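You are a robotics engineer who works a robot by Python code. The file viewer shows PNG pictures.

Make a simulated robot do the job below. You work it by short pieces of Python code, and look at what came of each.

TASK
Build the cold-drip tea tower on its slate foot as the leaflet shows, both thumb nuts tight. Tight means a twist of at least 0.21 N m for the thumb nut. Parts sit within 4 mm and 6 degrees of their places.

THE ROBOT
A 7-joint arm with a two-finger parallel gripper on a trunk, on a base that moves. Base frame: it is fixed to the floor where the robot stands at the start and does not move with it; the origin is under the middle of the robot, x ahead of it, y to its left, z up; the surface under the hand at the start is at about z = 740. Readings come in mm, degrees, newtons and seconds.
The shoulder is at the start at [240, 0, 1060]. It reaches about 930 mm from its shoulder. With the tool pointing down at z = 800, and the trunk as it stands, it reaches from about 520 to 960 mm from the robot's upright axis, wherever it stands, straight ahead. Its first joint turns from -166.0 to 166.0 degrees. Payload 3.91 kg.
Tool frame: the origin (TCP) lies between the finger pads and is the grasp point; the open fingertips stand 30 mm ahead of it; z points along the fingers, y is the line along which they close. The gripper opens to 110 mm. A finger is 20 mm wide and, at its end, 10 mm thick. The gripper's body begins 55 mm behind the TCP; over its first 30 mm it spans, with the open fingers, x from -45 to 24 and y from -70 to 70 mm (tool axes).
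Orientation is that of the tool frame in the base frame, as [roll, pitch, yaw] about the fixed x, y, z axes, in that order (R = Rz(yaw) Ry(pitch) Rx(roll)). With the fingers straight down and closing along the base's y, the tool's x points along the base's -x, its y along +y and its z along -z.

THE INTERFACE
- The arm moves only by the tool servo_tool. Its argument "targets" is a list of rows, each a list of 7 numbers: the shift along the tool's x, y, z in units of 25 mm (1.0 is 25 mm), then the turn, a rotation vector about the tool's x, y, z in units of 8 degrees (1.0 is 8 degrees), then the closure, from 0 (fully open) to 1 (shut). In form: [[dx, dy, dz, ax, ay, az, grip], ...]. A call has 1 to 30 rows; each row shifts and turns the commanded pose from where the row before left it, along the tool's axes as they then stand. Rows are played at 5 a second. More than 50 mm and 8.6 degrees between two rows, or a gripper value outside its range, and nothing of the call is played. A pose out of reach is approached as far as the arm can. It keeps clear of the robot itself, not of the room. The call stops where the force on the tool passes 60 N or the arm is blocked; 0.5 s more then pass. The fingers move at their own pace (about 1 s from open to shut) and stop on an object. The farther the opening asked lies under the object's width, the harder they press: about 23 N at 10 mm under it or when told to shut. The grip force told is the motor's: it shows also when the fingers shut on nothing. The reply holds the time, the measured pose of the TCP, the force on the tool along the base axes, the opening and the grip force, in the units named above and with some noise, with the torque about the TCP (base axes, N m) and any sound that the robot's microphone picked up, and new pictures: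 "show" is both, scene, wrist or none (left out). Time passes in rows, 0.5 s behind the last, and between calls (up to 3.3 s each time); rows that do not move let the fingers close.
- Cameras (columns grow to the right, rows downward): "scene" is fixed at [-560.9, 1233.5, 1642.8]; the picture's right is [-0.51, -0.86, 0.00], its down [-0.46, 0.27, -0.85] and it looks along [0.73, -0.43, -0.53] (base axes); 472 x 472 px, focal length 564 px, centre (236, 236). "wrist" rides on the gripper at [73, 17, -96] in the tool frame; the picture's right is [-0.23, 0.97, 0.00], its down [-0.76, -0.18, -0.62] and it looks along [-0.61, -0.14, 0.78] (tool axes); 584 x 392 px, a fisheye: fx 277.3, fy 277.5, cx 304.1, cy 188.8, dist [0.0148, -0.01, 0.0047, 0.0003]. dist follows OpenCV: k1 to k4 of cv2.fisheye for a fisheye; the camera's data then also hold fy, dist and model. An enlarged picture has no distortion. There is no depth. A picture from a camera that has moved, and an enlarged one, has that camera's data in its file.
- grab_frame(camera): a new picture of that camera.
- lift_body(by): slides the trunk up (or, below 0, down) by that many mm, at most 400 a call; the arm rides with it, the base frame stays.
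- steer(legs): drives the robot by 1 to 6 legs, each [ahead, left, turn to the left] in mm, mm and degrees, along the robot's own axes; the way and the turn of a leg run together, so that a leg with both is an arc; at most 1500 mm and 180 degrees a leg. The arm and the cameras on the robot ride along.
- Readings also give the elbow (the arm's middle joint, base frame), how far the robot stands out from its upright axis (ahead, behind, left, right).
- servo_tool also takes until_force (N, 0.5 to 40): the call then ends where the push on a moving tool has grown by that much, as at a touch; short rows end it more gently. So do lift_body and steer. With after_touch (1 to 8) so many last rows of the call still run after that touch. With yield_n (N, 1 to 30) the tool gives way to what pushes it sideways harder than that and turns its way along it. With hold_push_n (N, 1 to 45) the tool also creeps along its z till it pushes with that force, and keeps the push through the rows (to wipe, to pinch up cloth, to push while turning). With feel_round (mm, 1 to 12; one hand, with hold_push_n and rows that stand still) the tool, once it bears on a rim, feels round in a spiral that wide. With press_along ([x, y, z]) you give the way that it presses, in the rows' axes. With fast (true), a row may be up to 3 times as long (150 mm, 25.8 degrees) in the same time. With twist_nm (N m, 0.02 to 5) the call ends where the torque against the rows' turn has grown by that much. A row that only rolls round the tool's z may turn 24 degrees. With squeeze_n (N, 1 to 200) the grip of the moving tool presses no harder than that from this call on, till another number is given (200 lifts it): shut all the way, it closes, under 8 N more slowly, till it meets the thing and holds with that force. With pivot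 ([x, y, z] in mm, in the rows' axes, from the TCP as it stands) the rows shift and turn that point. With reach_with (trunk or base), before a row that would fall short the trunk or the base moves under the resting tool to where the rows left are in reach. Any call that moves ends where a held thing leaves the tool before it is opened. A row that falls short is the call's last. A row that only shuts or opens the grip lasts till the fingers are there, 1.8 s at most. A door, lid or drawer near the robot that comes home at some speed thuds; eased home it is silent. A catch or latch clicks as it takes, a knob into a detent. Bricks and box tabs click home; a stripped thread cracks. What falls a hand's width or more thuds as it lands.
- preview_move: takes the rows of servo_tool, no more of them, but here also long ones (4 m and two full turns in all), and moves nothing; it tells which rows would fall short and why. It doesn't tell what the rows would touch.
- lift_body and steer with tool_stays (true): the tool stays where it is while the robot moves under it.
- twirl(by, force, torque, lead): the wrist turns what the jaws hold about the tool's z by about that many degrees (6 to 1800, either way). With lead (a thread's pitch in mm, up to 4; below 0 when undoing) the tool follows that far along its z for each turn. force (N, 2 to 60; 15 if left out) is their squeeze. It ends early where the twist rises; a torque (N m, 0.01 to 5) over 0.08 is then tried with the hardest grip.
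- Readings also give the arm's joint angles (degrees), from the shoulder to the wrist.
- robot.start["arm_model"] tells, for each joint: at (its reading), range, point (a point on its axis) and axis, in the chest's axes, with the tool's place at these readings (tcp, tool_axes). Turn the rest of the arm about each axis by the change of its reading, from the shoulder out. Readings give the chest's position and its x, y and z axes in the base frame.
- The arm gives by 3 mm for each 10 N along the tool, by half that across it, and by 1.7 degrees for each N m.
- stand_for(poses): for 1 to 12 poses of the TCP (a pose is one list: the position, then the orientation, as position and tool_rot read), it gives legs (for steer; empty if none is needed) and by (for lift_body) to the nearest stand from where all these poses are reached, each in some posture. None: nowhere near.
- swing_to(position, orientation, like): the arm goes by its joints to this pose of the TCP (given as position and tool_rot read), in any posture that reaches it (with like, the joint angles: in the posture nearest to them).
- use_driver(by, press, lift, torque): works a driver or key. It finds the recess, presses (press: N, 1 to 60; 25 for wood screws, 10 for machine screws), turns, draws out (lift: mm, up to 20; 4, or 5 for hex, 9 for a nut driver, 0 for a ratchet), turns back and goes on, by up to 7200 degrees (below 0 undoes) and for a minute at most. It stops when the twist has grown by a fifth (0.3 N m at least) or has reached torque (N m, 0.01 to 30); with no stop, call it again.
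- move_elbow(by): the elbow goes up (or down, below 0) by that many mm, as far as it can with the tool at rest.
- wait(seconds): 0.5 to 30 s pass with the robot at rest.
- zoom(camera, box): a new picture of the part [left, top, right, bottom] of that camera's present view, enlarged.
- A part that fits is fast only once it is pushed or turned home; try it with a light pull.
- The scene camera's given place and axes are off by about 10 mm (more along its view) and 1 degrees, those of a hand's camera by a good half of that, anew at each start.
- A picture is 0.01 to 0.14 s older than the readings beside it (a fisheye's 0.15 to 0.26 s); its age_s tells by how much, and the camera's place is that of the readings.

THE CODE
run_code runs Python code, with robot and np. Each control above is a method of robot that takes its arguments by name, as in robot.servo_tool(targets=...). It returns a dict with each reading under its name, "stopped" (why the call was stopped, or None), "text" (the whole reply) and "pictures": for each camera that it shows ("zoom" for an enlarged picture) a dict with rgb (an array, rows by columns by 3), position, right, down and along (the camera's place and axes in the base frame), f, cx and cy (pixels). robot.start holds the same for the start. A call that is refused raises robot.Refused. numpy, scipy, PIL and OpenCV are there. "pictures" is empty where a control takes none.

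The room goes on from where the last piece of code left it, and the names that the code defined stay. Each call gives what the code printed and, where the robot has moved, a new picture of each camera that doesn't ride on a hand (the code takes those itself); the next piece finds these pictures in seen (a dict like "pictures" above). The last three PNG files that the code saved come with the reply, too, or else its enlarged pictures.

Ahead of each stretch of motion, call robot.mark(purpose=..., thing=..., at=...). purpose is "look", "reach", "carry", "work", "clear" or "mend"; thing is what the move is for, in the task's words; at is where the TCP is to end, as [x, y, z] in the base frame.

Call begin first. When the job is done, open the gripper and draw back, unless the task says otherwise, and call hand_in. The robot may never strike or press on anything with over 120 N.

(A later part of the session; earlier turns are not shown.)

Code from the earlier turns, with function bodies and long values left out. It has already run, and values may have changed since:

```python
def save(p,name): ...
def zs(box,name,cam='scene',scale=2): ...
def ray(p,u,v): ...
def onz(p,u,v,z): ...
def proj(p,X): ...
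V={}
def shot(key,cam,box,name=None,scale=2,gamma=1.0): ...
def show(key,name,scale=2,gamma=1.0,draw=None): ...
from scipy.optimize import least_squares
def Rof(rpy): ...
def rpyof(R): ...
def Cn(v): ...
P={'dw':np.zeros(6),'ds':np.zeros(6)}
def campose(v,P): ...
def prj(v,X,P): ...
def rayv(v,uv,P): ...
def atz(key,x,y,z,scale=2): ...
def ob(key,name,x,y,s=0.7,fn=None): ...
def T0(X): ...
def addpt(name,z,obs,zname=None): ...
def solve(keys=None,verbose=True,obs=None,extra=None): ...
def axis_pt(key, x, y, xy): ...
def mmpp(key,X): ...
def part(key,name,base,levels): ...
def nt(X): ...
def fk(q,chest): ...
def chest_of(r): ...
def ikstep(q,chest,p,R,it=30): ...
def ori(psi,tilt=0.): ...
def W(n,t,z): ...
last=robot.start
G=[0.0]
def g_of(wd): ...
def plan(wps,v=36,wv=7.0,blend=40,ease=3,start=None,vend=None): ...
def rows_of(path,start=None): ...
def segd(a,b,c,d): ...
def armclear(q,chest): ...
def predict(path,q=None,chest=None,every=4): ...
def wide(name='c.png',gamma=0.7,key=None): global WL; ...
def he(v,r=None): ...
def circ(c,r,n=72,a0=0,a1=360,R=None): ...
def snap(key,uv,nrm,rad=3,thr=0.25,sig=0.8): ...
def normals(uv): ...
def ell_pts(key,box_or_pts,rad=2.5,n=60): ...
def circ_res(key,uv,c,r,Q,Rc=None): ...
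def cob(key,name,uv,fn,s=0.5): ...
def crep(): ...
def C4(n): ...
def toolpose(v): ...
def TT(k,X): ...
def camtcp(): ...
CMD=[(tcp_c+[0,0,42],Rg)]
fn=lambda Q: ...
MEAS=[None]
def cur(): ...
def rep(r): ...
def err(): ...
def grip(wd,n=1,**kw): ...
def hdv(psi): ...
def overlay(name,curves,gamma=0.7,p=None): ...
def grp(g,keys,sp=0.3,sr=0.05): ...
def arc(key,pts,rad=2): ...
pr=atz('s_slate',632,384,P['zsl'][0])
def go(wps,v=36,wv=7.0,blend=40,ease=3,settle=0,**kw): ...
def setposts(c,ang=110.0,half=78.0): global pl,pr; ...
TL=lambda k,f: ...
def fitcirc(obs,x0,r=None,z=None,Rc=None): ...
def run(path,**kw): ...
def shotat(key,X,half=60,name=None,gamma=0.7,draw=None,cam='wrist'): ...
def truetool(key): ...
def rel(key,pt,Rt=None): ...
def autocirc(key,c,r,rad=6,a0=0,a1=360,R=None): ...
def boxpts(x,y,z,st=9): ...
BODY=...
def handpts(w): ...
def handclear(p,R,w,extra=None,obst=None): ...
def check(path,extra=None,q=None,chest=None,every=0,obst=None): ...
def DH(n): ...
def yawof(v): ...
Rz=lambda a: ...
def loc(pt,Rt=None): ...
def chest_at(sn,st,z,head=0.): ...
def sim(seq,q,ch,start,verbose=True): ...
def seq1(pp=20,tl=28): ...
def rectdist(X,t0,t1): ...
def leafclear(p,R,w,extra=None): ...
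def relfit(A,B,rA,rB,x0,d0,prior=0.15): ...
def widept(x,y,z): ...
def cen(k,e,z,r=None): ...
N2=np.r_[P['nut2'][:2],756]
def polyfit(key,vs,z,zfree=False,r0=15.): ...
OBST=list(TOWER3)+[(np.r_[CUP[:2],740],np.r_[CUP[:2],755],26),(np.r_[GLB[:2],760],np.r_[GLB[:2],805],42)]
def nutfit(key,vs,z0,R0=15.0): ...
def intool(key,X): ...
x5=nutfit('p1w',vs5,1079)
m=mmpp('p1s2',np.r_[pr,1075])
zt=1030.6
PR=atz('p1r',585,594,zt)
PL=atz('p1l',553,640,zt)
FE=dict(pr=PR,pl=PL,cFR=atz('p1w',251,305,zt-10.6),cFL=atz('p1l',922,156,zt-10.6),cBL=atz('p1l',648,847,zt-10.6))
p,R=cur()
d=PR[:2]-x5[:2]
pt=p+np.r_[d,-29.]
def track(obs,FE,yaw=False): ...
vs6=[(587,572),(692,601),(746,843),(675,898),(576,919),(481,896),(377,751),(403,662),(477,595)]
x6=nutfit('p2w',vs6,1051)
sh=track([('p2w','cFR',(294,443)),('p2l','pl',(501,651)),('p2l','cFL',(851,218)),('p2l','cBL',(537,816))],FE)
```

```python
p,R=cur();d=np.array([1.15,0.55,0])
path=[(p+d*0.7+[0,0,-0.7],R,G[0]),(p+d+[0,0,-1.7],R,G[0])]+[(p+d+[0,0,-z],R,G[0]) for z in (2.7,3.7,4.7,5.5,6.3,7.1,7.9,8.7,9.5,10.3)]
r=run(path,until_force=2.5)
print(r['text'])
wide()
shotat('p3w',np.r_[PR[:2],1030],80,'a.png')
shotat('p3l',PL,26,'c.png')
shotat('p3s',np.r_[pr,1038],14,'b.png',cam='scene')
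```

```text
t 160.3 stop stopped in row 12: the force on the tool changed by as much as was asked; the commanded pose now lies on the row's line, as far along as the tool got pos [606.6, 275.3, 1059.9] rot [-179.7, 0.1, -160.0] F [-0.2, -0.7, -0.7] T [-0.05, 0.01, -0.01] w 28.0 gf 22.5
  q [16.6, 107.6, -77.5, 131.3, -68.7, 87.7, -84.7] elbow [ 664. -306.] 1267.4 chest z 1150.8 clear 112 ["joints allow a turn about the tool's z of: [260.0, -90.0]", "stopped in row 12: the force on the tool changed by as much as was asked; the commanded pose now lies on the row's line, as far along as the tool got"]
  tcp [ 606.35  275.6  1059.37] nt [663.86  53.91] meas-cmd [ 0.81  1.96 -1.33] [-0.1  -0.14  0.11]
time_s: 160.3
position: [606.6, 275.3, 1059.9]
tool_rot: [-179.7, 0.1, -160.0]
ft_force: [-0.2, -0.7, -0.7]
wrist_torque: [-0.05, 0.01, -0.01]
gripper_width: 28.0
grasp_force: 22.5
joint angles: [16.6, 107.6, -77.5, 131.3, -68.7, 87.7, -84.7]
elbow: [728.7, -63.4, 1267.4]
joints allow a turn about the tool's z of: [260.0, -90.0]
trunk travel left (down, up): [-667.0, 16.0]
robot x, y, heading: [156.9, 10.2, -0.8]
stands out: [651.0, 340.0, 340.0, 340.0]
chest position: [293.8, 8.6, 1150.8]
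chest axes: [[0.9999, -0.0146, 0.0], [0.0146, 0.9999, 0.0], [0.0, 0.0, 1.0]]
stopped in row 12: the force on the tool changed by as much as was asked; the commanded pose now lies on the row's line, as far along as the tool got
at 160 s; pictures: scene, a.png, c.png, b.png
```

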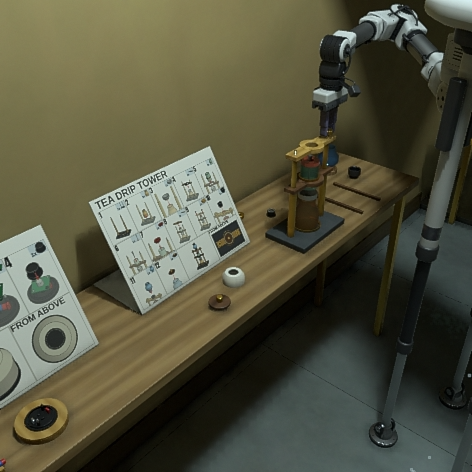

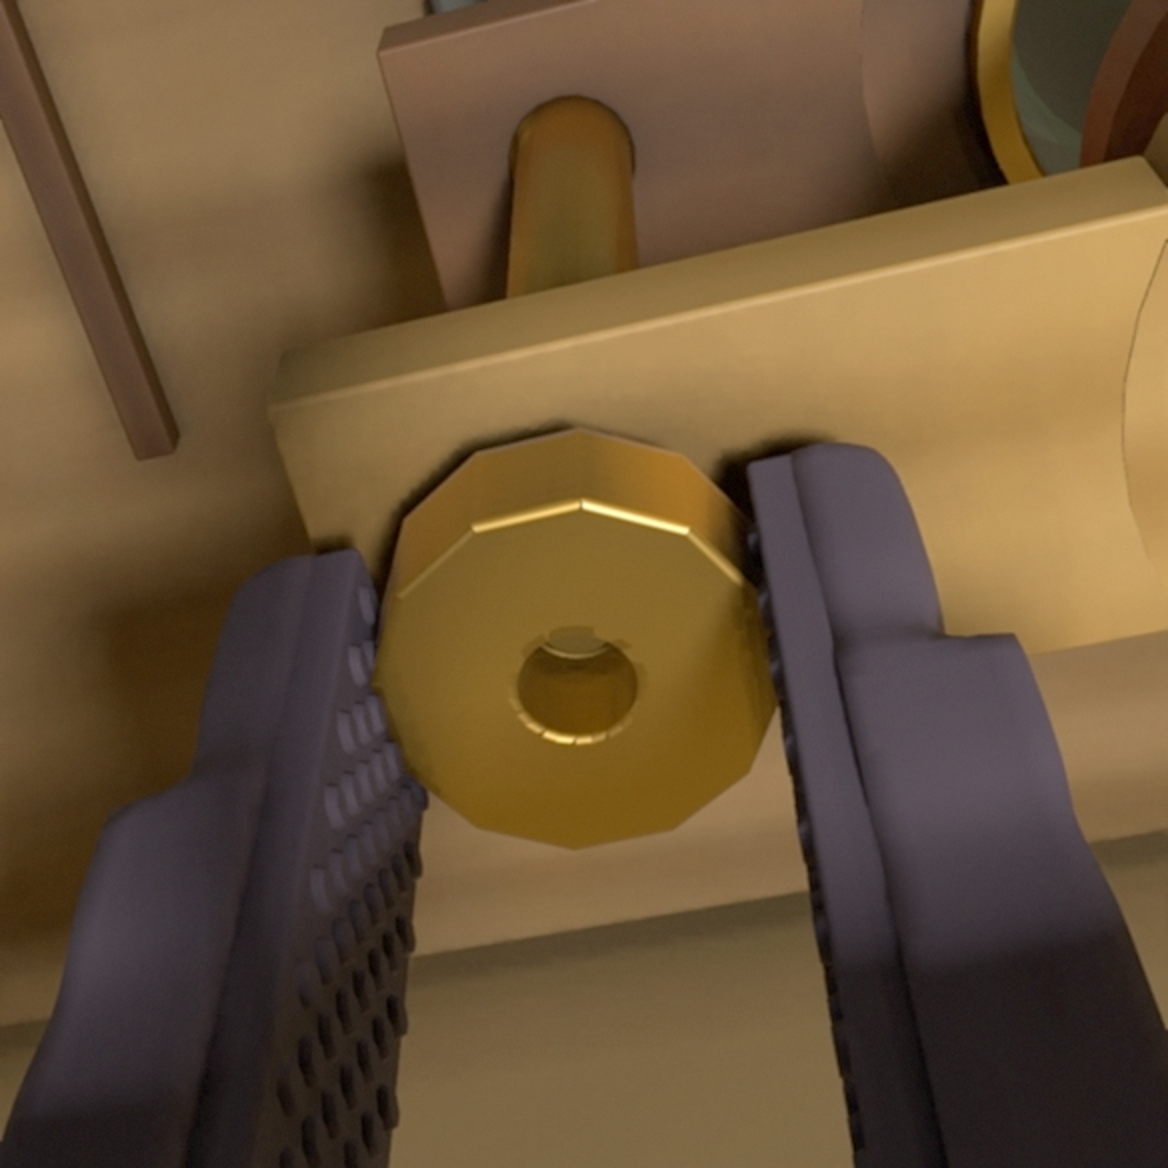

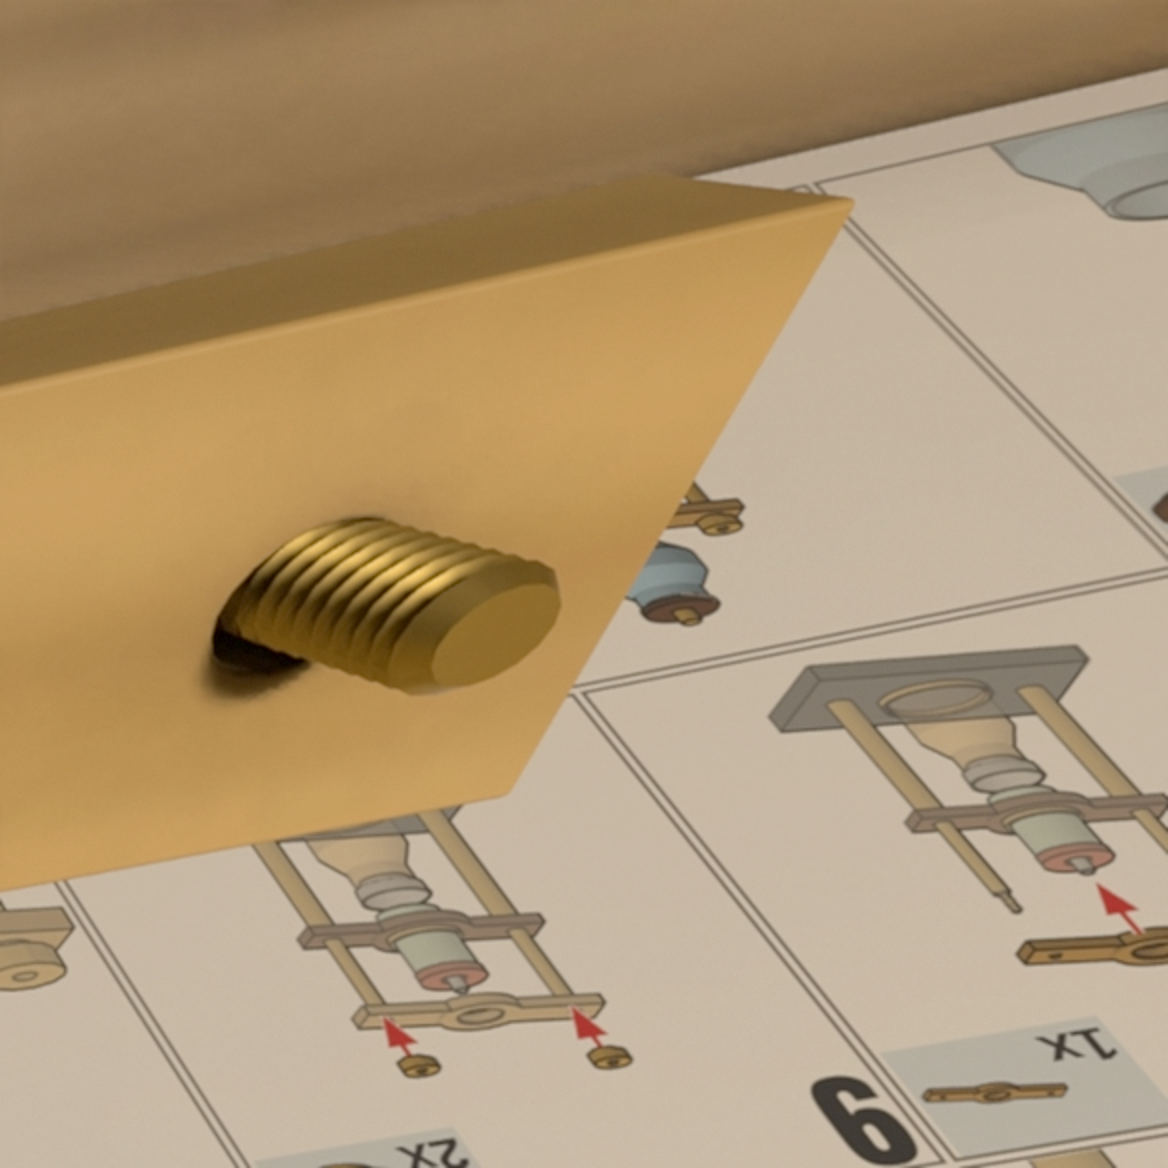

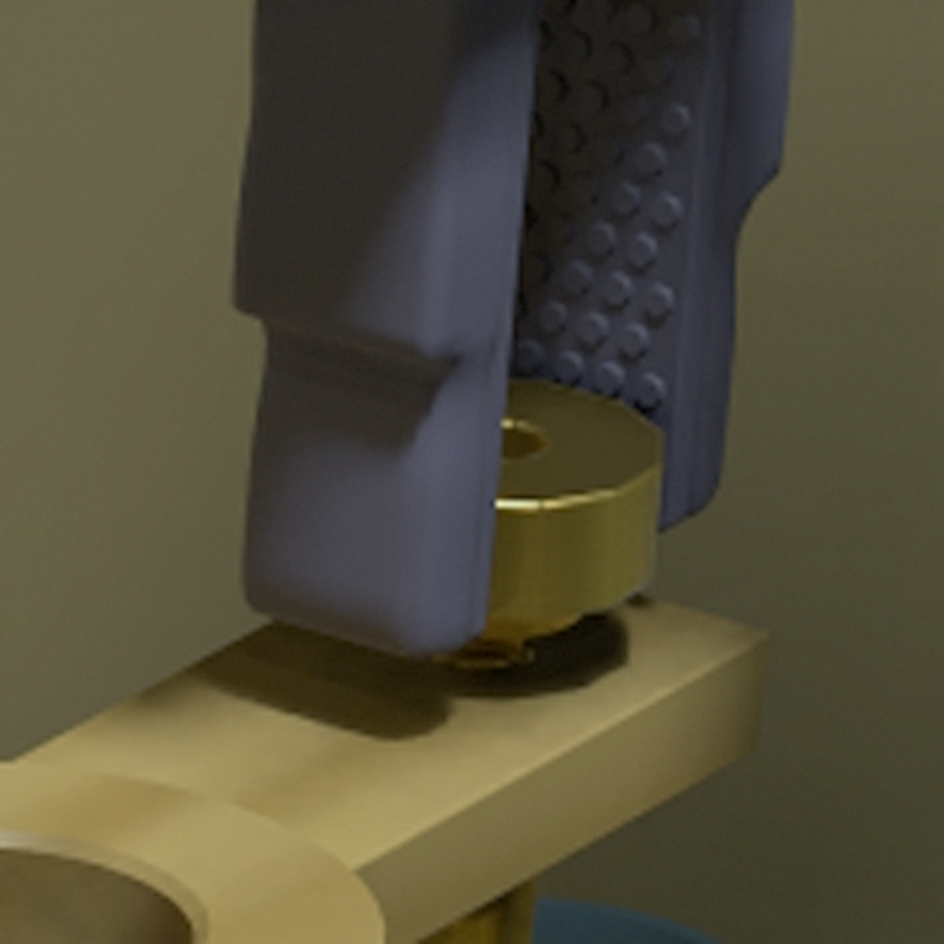

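```python
robot.mark(purpose='work',thing='first thumb nut',at=[606.,275.,1054.])
r=rep(robot.twirl(by=720,lead=1.25,torque=0.3));CMD[0]=MEAS[0];G[0]=g_of(r['gripper_width'])
print(r['text'])
wide()
shotat('p4w',np.r_[PR[:2],1035],70,'a.png')
shotat('p4s',np.r_[pr,1038],14,'b.png',cam='scene')
```

```text
t 198.7 stop None pos [605.2, 275.4, 1057.7] rot [180.0, 0.3, 19.7] F [0.7, -0.7, -0.5] T [0.0, -0.02, 0.0] w 43.5 gf 0.0
  q [19.1, 119.9, -82.7, 131.4, -62.2, 75.6, 90.1] elbow [ 635. -298.] 1333.9 chest z 1150.8 clear 109 ['mean force: [0.12, 0.18, -0.37]', 'fingers rolled: 720.0', 'strokes: 5']
time_s: 198.7
position: [605.2, 275.4, 1057.7]
tool_rot: [180.0, 0.3, 19.7]
ft_force: [0.7, -0.7, -0.5]
mean force: [0.12, 0.18, -0.37]
wrist_torque: [0.0, -0.02, 0.0]
gripper_width: 43.5
grasp_force: 0.0
joint angles: [19.1, 119.9, -82.7, 131.4, -62.2, 75.6, 90.1]
elbow: [698.2, -65.5, 1333.9]
trunk travel left (down, up): [-667.0, 16.0]
robot x, y, heading: [156.9, 10.2, -0.8]
stands out: [620.0, 340.0, 340.0, 340.0]
chest position: [293.8, 8.6, 1150.8]
chest axes: [[0.9999, -0.0146, 0.0], [0.0146, 0.9999, 0.0], [0.0, 0.0, 1.0]]
fingers rolled: 720.0
strokes: 5
at 199 s; pictures: scene, c.png, a.png, b.png
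```

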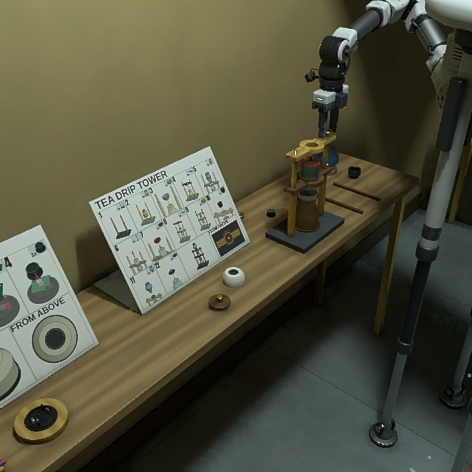

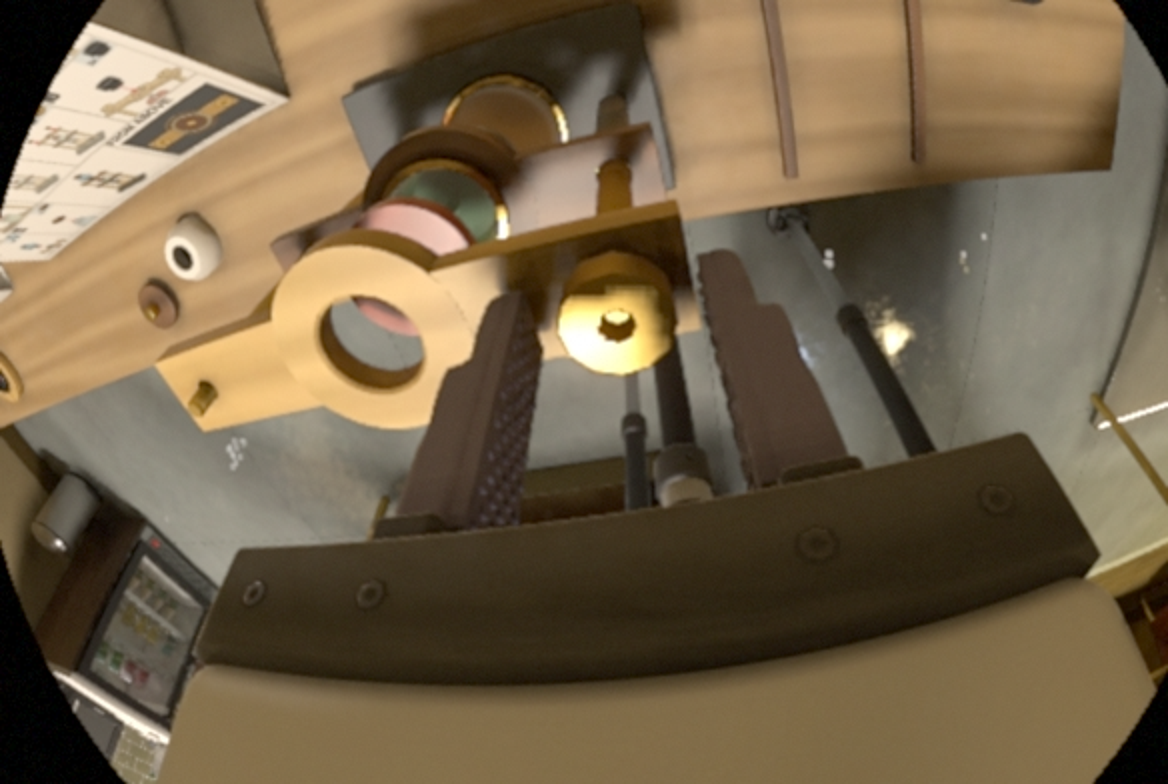

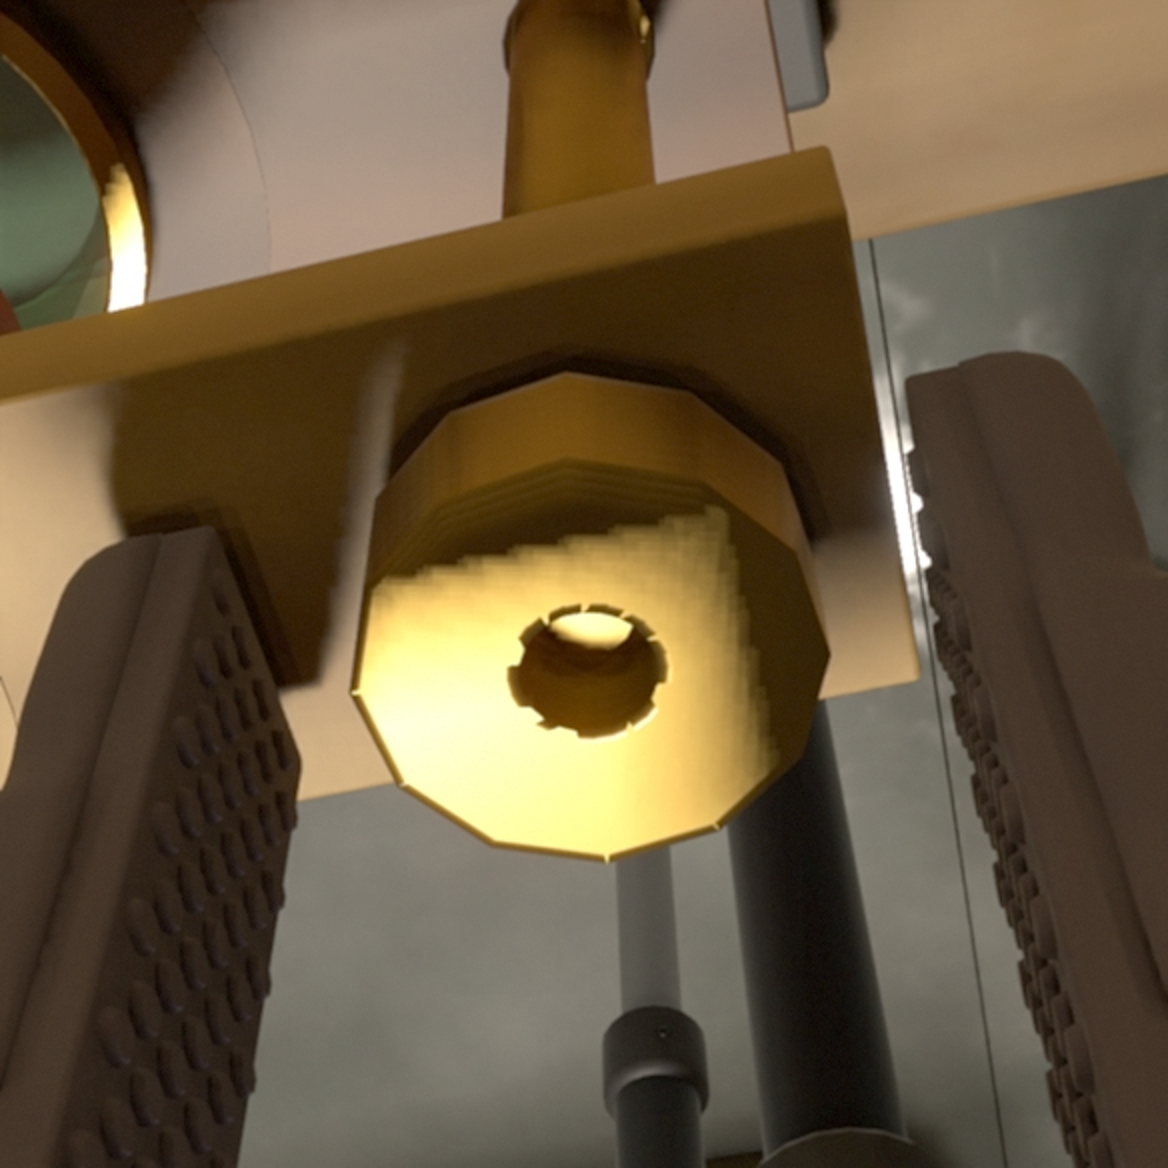

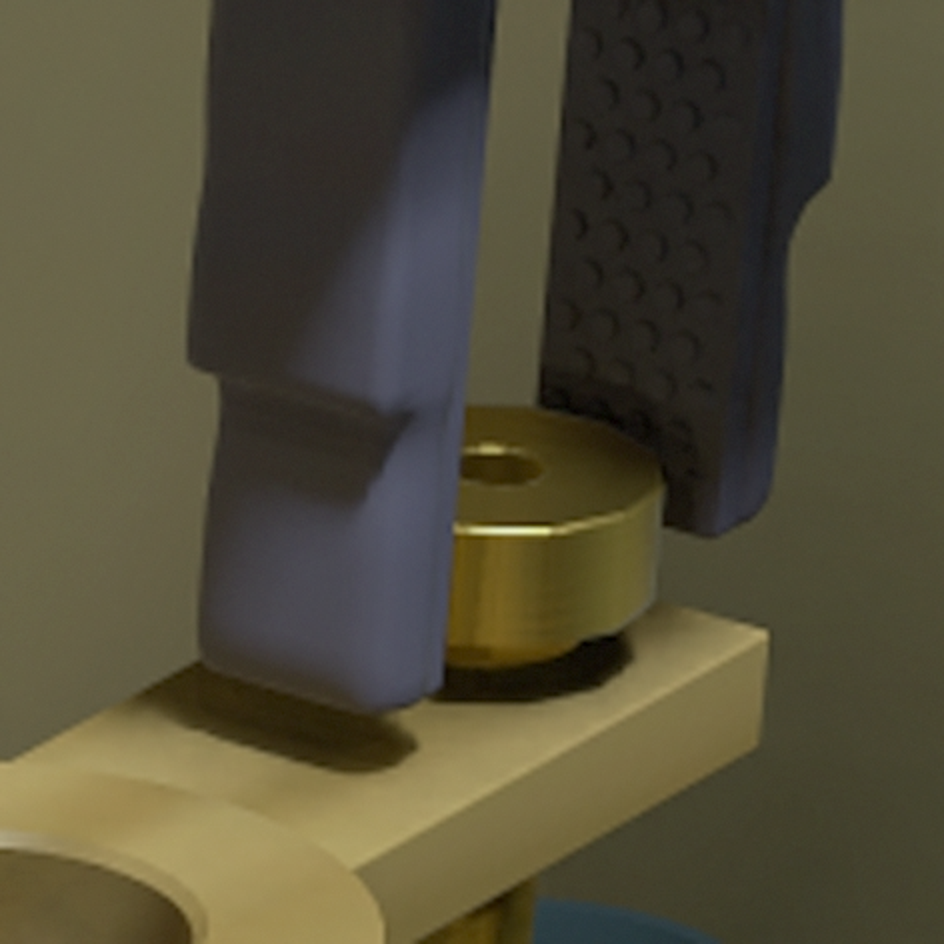

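```python
print(axis_pt('p3s',499,439,pr),axis_pt('p4s',495,466,pr))
r=rep(robot.twirl(by=1440,lead=1.25,torque=0.3));CMD[0]=MEAS[0];G[0]=g_of(r['gripper_width'])
print(r['text'])
wide()
shotat('p5w',np.r_[PR[:2],1035],70,'a.png')
shotat('p5s',np.r_[pr,1038],14,'b.png',cam='scene')
```

```text
(np.float64(1041.1828588002354), array(-2.11)) (np.float64(1038.6569006742934), array(-1.95))
t 252.6 stop the twist at the wrist rose to the torque asked for pos [607.0, 274.8, 1056.0] rot [-179.7, 0.7, 35.7] F [1.1, -0.9, 0.7] T [-0.01, -0.04, -0.02] w 43.0 gf 0.1
  q [18.2, 114.2, -80.9, 131.3, -65.0, 80.6, 76.4] elbow [ 649. -303.] 1304.2 chest z 1150.8 clear 107 ['mean force: [0.08, 0.02, 0.18]', 'fingers rolled: 742.0', 'strokes: 6', 'stopped: the twist at the wrist rose to the torque asked for']
time_s: 252.6
position: [607.0, 274.8, 1056.0]
tool_rot: [-179.7, 0.7, 35.7]
ft_force: [1.1, -0.9, 0.7]
mean force: [0.08, 0.02, 0.18]
wrist_torque: [-0.01, -0.04, -0.02]
gripper_width: 43.0
grasp_force: 0.1
joint angles: [18.2, 114.2, -80.9, 131.3, -65.0, 80.6, 76.4]
elbow: [713.7, -65.5, 1304.2]
trunk travel left (down, up): [-667.0, 16.0]
robot x, y, heading: [156.9, 10.2, -0.8]
stands out: [636.0, 340.0, 340.0, 340.0]
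chest position: [293.8, 8.6, 1150.8]
chest axes: [[0.9999, -0.0146, 0.0], [0.0146, 0.9999, 0.0], [0.0, 0.0, 1.0]]
fingers rolled: 742.0
strokes: 6
stopped: the twist at the wrist rose to the torque asked for
at 253 s; pictures: scene, c.png, a.png, b.png
```

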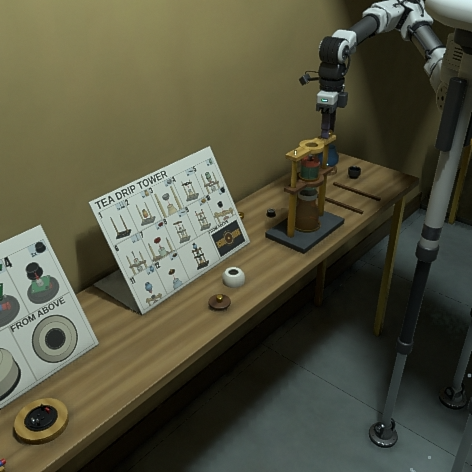

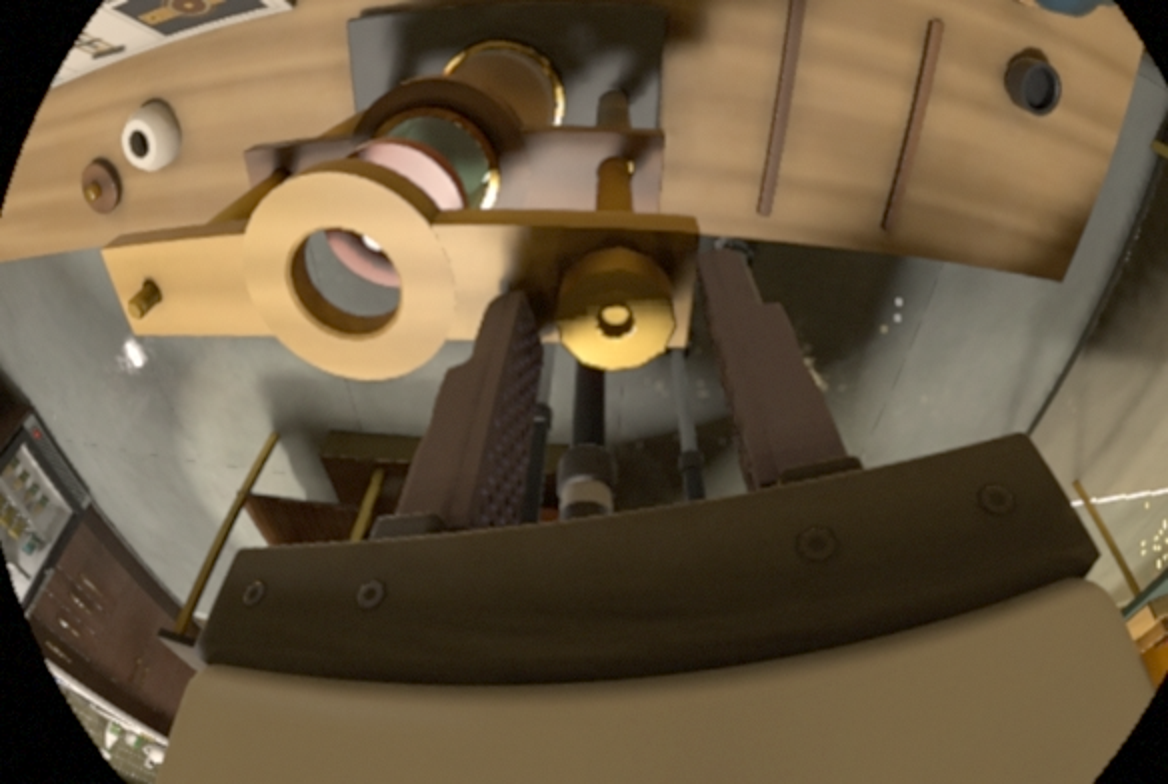

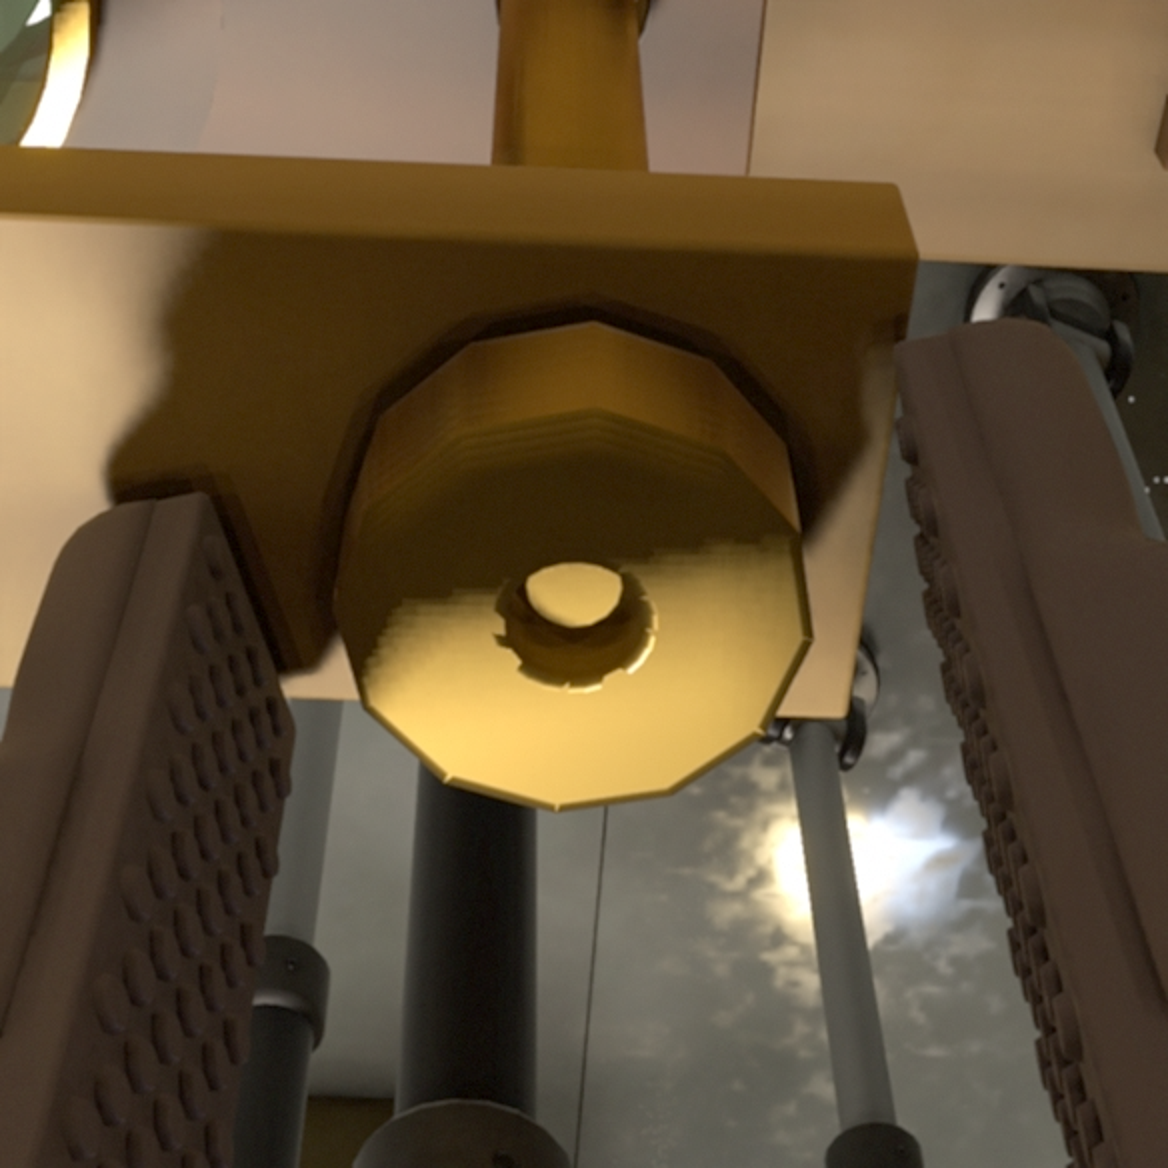

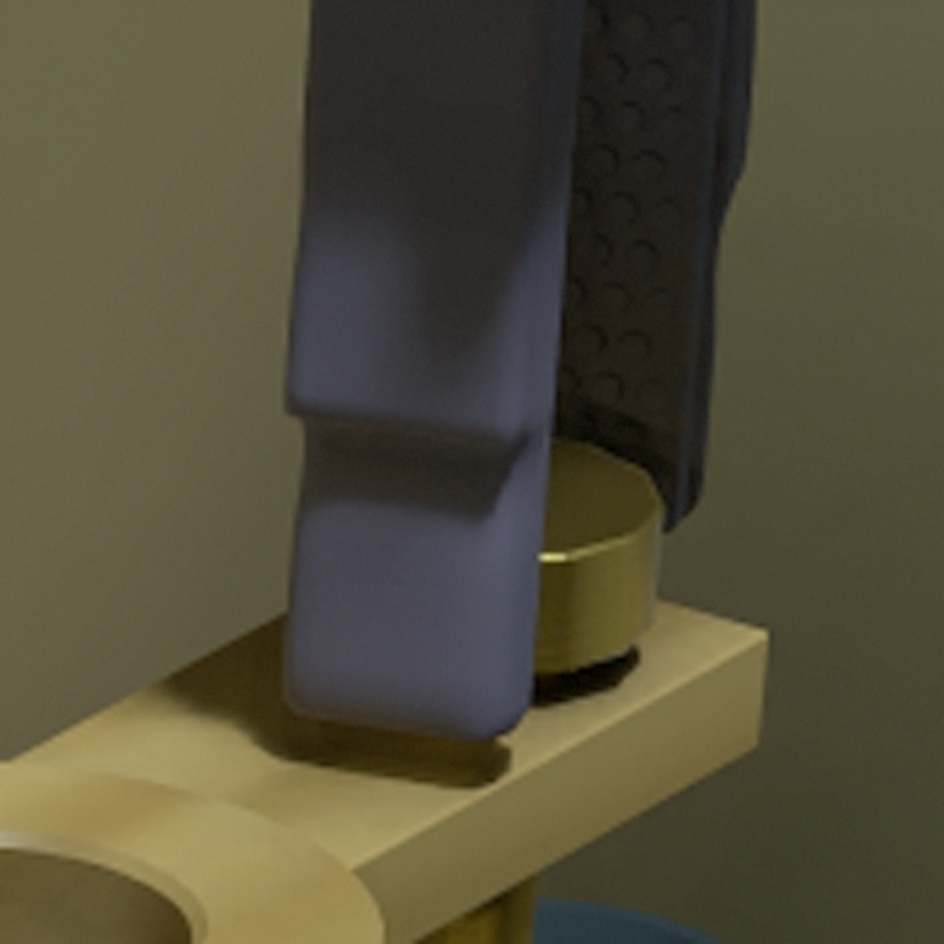

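```python
q=np.array(last['joint angles']);ch=chest_of(last)
pp,RR,pts,axs=fk(q,ch);print(pp,[nt(x).round() for x in pts],[round(x[2]) for x in pts]);print([np.round(np.r_[nt(a),a[2]],2) for a in axs])
def circ3(c,ax,r,n=60):
    ax=ax/np.linalg.norm(ax);u=np.cross(ax,[0.3,0.2,0.9]);u/=np.linalg.norm(u);v=np.cross(ax,u);t=np.linspace(0,2*np.pi,n)
    return c+r*(np.cos(t)[:,None]*u+np.sin(t)[:,None]*v)
shotat('wr',pts[5]+[0,0,-60],75,'a.png',cam='scene',gamma=0.6,draw=[circ3(pts[5]+s*axs[5]*50,axs[5],40) for s in(-1,1)]+[np.linspace(pts[5]-axs[5]*100,pts[5]+axs[5]*100,21),np.linspace(pts[5],pp,30)])
print(BODY.min(0),BODY.max(0))
```

```text
[ 605.09  275.91 1054.37] [array([ 373., -127.]), array([ 373., -127.]), array([ 450., -188.]), array([ 649., -304.]), array([ 676., -187.]), array([666.,  55.]), array([665.,  55.])] [1251, 1151, 1195, 1303, 1299, 1259, 1189]
[array([ 0.,  0., -1.]), array([-0.63, -0.78,  0.  ]), array([ 0.71, -0.57,  0.41]), array([-0.41,  0.13,  0.9 ]), array([-0.04,  0.99, -0.16]), array([-1.  , -0.04,  0.02]), array([-0.02,  0.  , -1.  ])]
[ -45.  -56. -170.] [100.  56. -55.]
at 253 s; pictures: a.png
```

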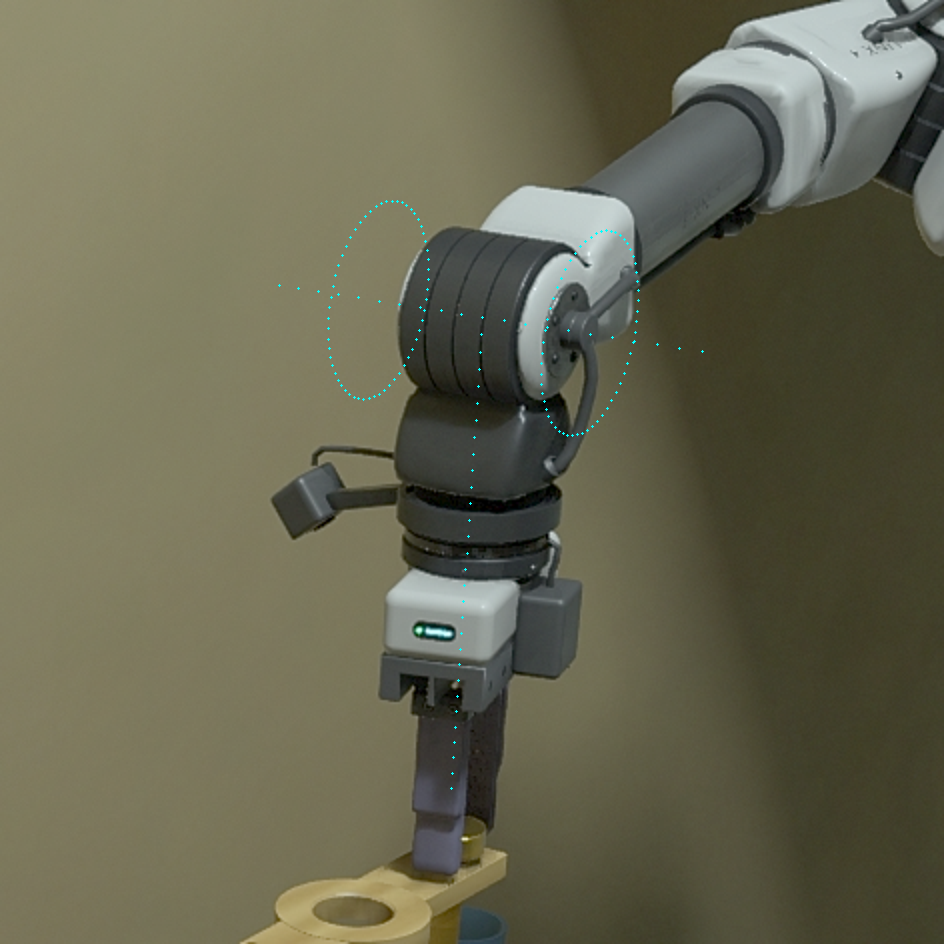

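```python
OBST=OBST+[(np.r_[pr,1025],np.r_[pr,1026],15)]
G[0]=g_of(43)
p,R=cur();print(p,yawof(R))
N2=np.r_[N2[:2],755.]
wps=[(p+[0,0,42],ori(-130),46),(W(770,130,1085),ori(-45),48),(W(840,185,980),ori(12),48),(np.r_[N2[:2],880],ori(20),48),(np.r_[N2[:2],820],ori(20),48)]
path=plan(wps,v=34,wv=8.3,blend=25,ease=2)
check(path,every=3)
print('leaf/wall',[int(leafclear(p_,R_,48)) for p_,R_,g in path])
for ps in(5,20,35): print(ps,leafclear(np.r_[N2[:2],774],ori(ps),48),leafclear(np.r_[N2[:2],900],ori(ps),48))
rw=np.array(rows_of(path));print(np.abs(rw[:,3:6]).max(0)*8,np.linalg.norm(rw[:,:3],axis=1).max()*25)
```

```text
[ 605.11  274.79 1055.75] [  35.71  -54.29 -165.83]
rows 26 hand clear [-2 16 30 31 31 30 29 31 34 37 41 47 52 56 61 69 79 87 79 73 69 73 80 80 80 80]
0 nt [662.  54.] 1062 q [ 19. 114. -80. 131. -64.  82.  74.] elbow [ 647. -306.] 1304 clear 108 err 0.000
3 nt [675.  63.] 1096 q [ 16. 112. -75. 126. -63.  89.  52.] elbow [ 657. -298.] 1295 clear 143 err 0.000
6 nt [706.  85.] 1093 q [ 11. 108. -76. 120. -68.  92.  26.] elbow [ 681. -275.] 1269 clear 145 err 0.000
9 nt [737. 107.] 1089 q [  6. 104. -77. 113. -72.  96.  -0.] elbow [ 699. -250.] 1247 clear 153 err 0.000
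12 nt [769. 129.] 1083 q [  1. 101. -78. 106. -76.  98. -28.] elbow [ 712. -223.] 1229 clear 158 err 0.000
15 nt [799. 153.] 1042 q [ -4.  97. -82. 100. -82.  97. -55.] elbow [ 724. -198.] 1199 clear 140 err 0.000
18 nt [829. 176.] 997 q [ -8.  93. -86.  92. -87.  94. -83.] elbow [ 731. -171.] 1173 clear 132 err 0.000
21 nt [855. 194.] 919 q [ -12.   87.  -91.   85.  -93.   89. -101.] elbow [ 734. -146.] 1133 clear 95 err 0.000
24 nt [864. 201.] 828 q [ -14.   81.  -96.   79.  -98.   82. -107.] elbow [ 729. -131.] 1089 clear 61 err 0.000
25 nt [864. 201.] 820 q [ -15.   80.  -97.   78.  -98.   81. -107.] elbow [ 728. -130.] 1085 clear 59 err 0.000
min clear 59
leaf/wall [164, 164, 163, 158, 154, 152, 151, 152, 148, 141, 128, 116, 105, 96, 86, 76, 66, 58, 51, 45, 39, 28, 23, 21, 21, 21]
5 17.385320281303734 17.385320281303734
20 22.74199257343332 21.43662922514944
35 17.19689368904733 17.160413323794618
[0.18 0.33 8.18] 33.51274478584341
at 253 s; pictures: none, as the robot has not moved
```

```python
robot.mark(purpose='reach',thing='second thumb nut',at=[745.,481.,774.])
r=run(path+[path[-1]]*2)
wide()
shotat('n2a',N2,38,'a.png')
shotat('n2s',N2+[0,0,120],60,'b.png',cam='scene')
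```

```text
t 258.3 stop None pos [747.4, 482.9, 819.1] rot [179.7, 0.2, -159.9] F [-0.2, -0.5, 0.5] T [0.0, 0.0, -0.01] w 46.9 gf 0.0
  q [-14.8, 80.6, -97.8, 77.8, -97.6, 80.2, -107.1] elbow [ 728. -130.] 1091.5 chest z 1150.9 clear 59 ['mean force: [0.29, 0.18, -0.08]', "joints allow a turn about the tool's z of: [300.0, -60.0]"]
  tcp [746.77 481.92 819.84] nt [865.87 200.47] meas-cmd [ 1.88  0.63 -0.16] [0.29 0.08 0.16]
at 258 s; pictures: scene, c.png, a.png, b.png
```

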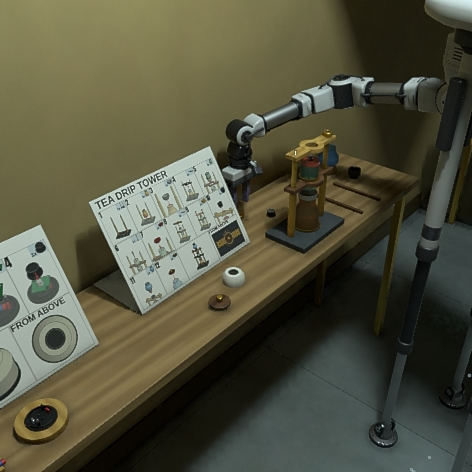

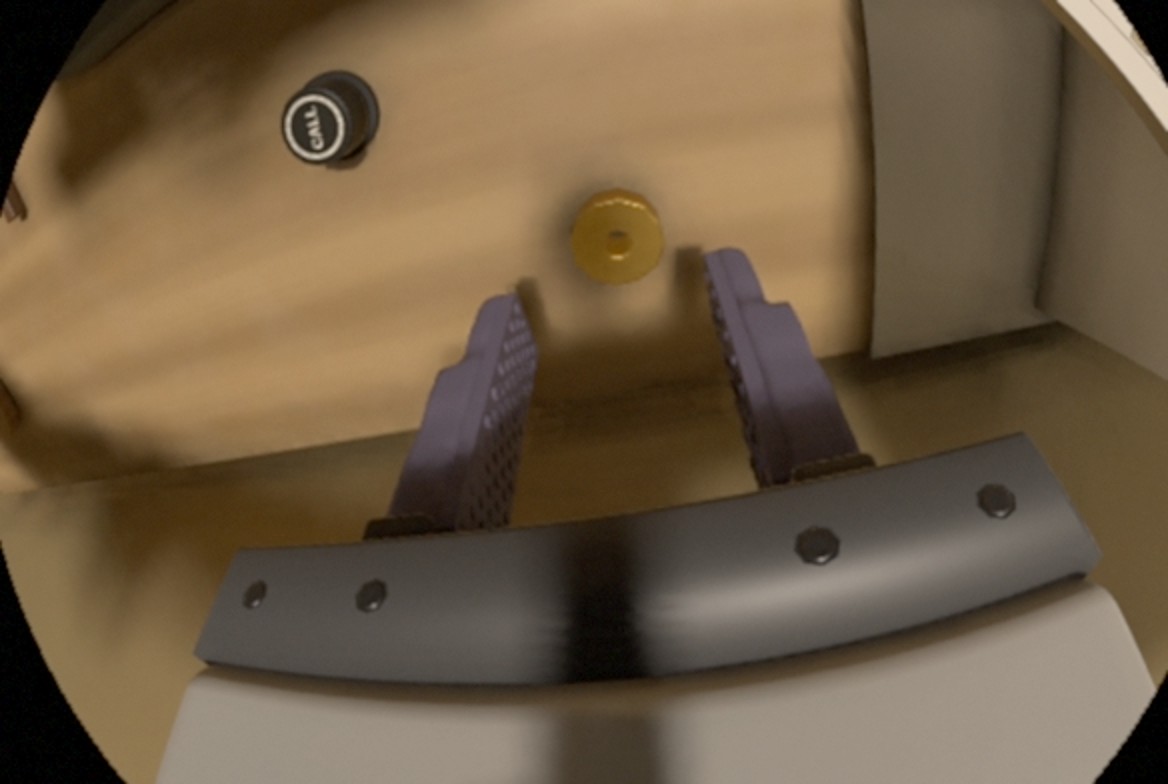

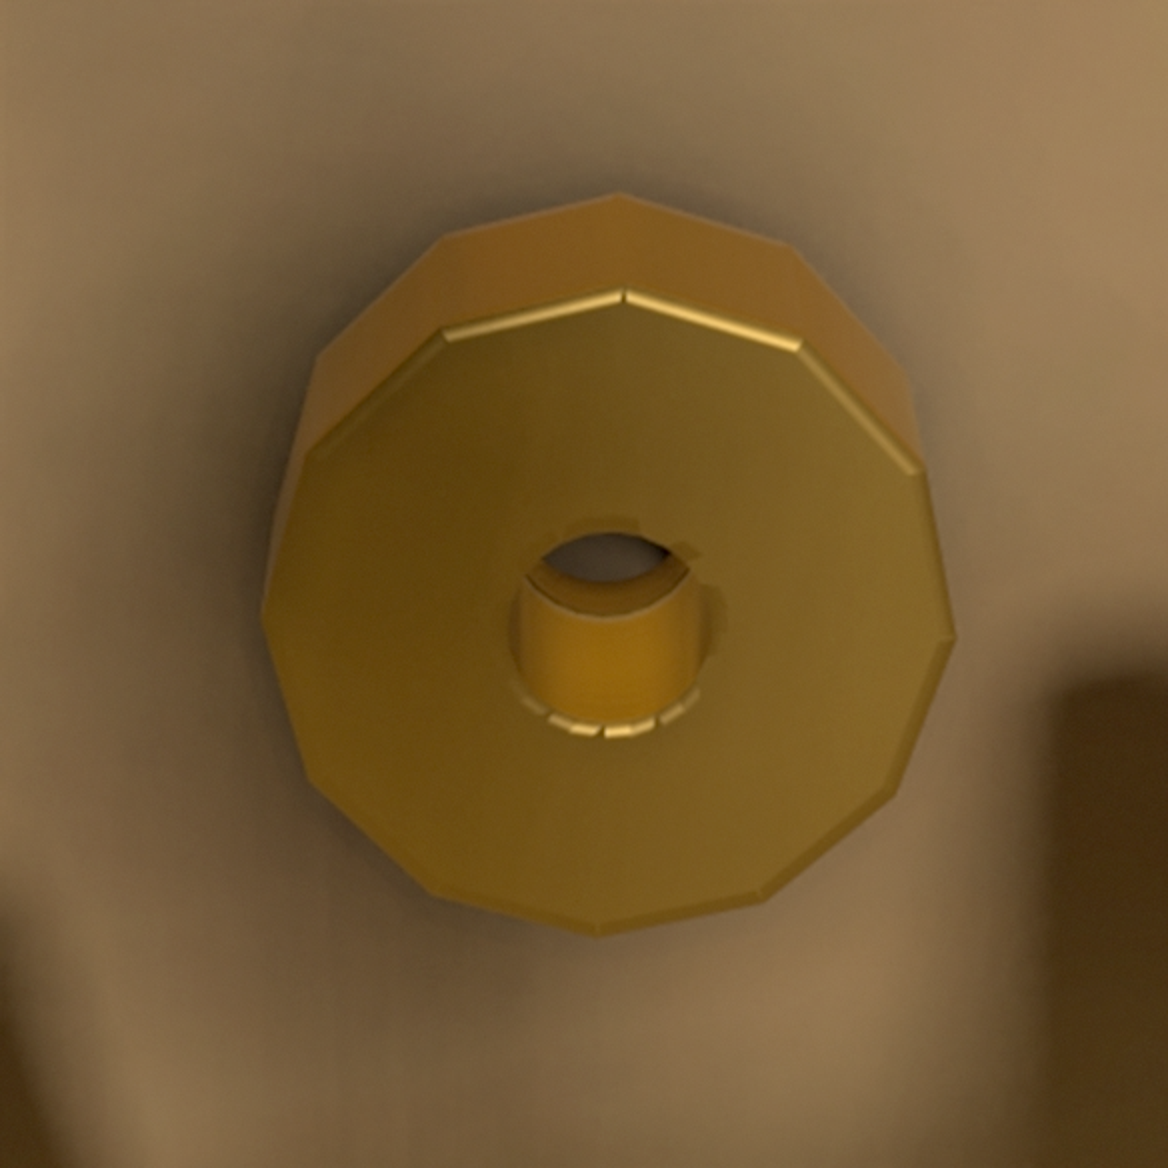

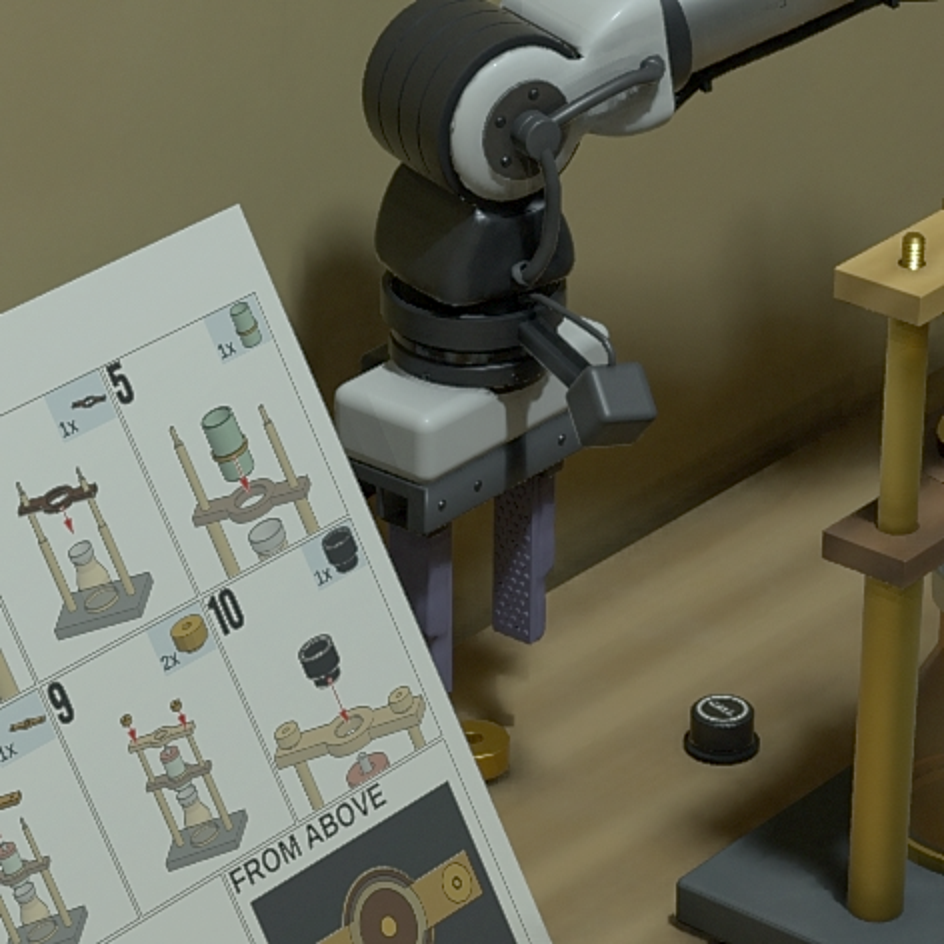

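```python
vs7=[(624,287),(803,338),(925,469),(958,637),(897,796),(764,903),(597,939),(433,895),(309,782),(262,618),(305,457),(441,329)]
x7=nutfit('n2a',vs7,755)
N2=x7[:3].copy();ps=(np.degrees(x7[3])+15)%30
pt,Rt=loc(np.r_[N2[:2],N2[2]+19.2],ori(ps));print(pt,cur()[0])
r=go([(pt+[0,0,22],Rt,45)],v=14,ease=1.5)
r=go([(pt,Rt,44)],v=6,ease=1,settle=2,until_force=4)
wide()
shotat('n2b',N2,46,'a.png')
```

```text
nut [746.15 482.68 753.98] flats 20.2 tool [ 0.35  0.58 65.87] rms 0.61 | tilt [-0.09  0.05] rms 0.61
[744.27 482.05 773.33] [744.9  481.29 820.  ]
t 259.8 stop None pos [746.9, 481.9, 795.5] rot [-179.6, -0.1, -160.1] F [0.5, -0.7, 0.1] T [0.0, -0.02, -0.01] w 45.1 gf 0.1
  q [-16.0, 79.0, -99.2, 75.5, -98.6, 78.8, -107.6] elbow [ 727. -120.] 1079.2 chest z 1150.9 clear 52 ["joints allow a turn about the tool's z of: [300.0, -60.0]"]
  tcp [747.01 483.85 796.23] nt [866.75 202.21] meas-cmd [2.73 1.8  0.9 ] [ 0.02  0.03 -0.01]
t 261.6 stop None pos [746.7, 482.6, 773.0] rot [-179.6, -0.2, -160.1] F [0.2, -0.5, 0.5] T [-0.05, -0.01, 0.0] w 44.1 gf 0.0
  q [-16.6, 77.4, -100.4, 73.9, -99.6, 77.1, -108.2] elbow [ 725. -116.] 1065.7 chest z 1150.9 clear 47 ['mean force: [0.07, 0.28, -0.43]', "joints allow a turn about the tool's z of: [290.0, -60.0]"]
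  tcp [745.87 483.27 774.22] nt [865.47 202.05] meas-cmd [1.59 1.22 0.89] [-0.03  0.1   0.06]
at 262 s; pictures: scene, c.png, a.png
```

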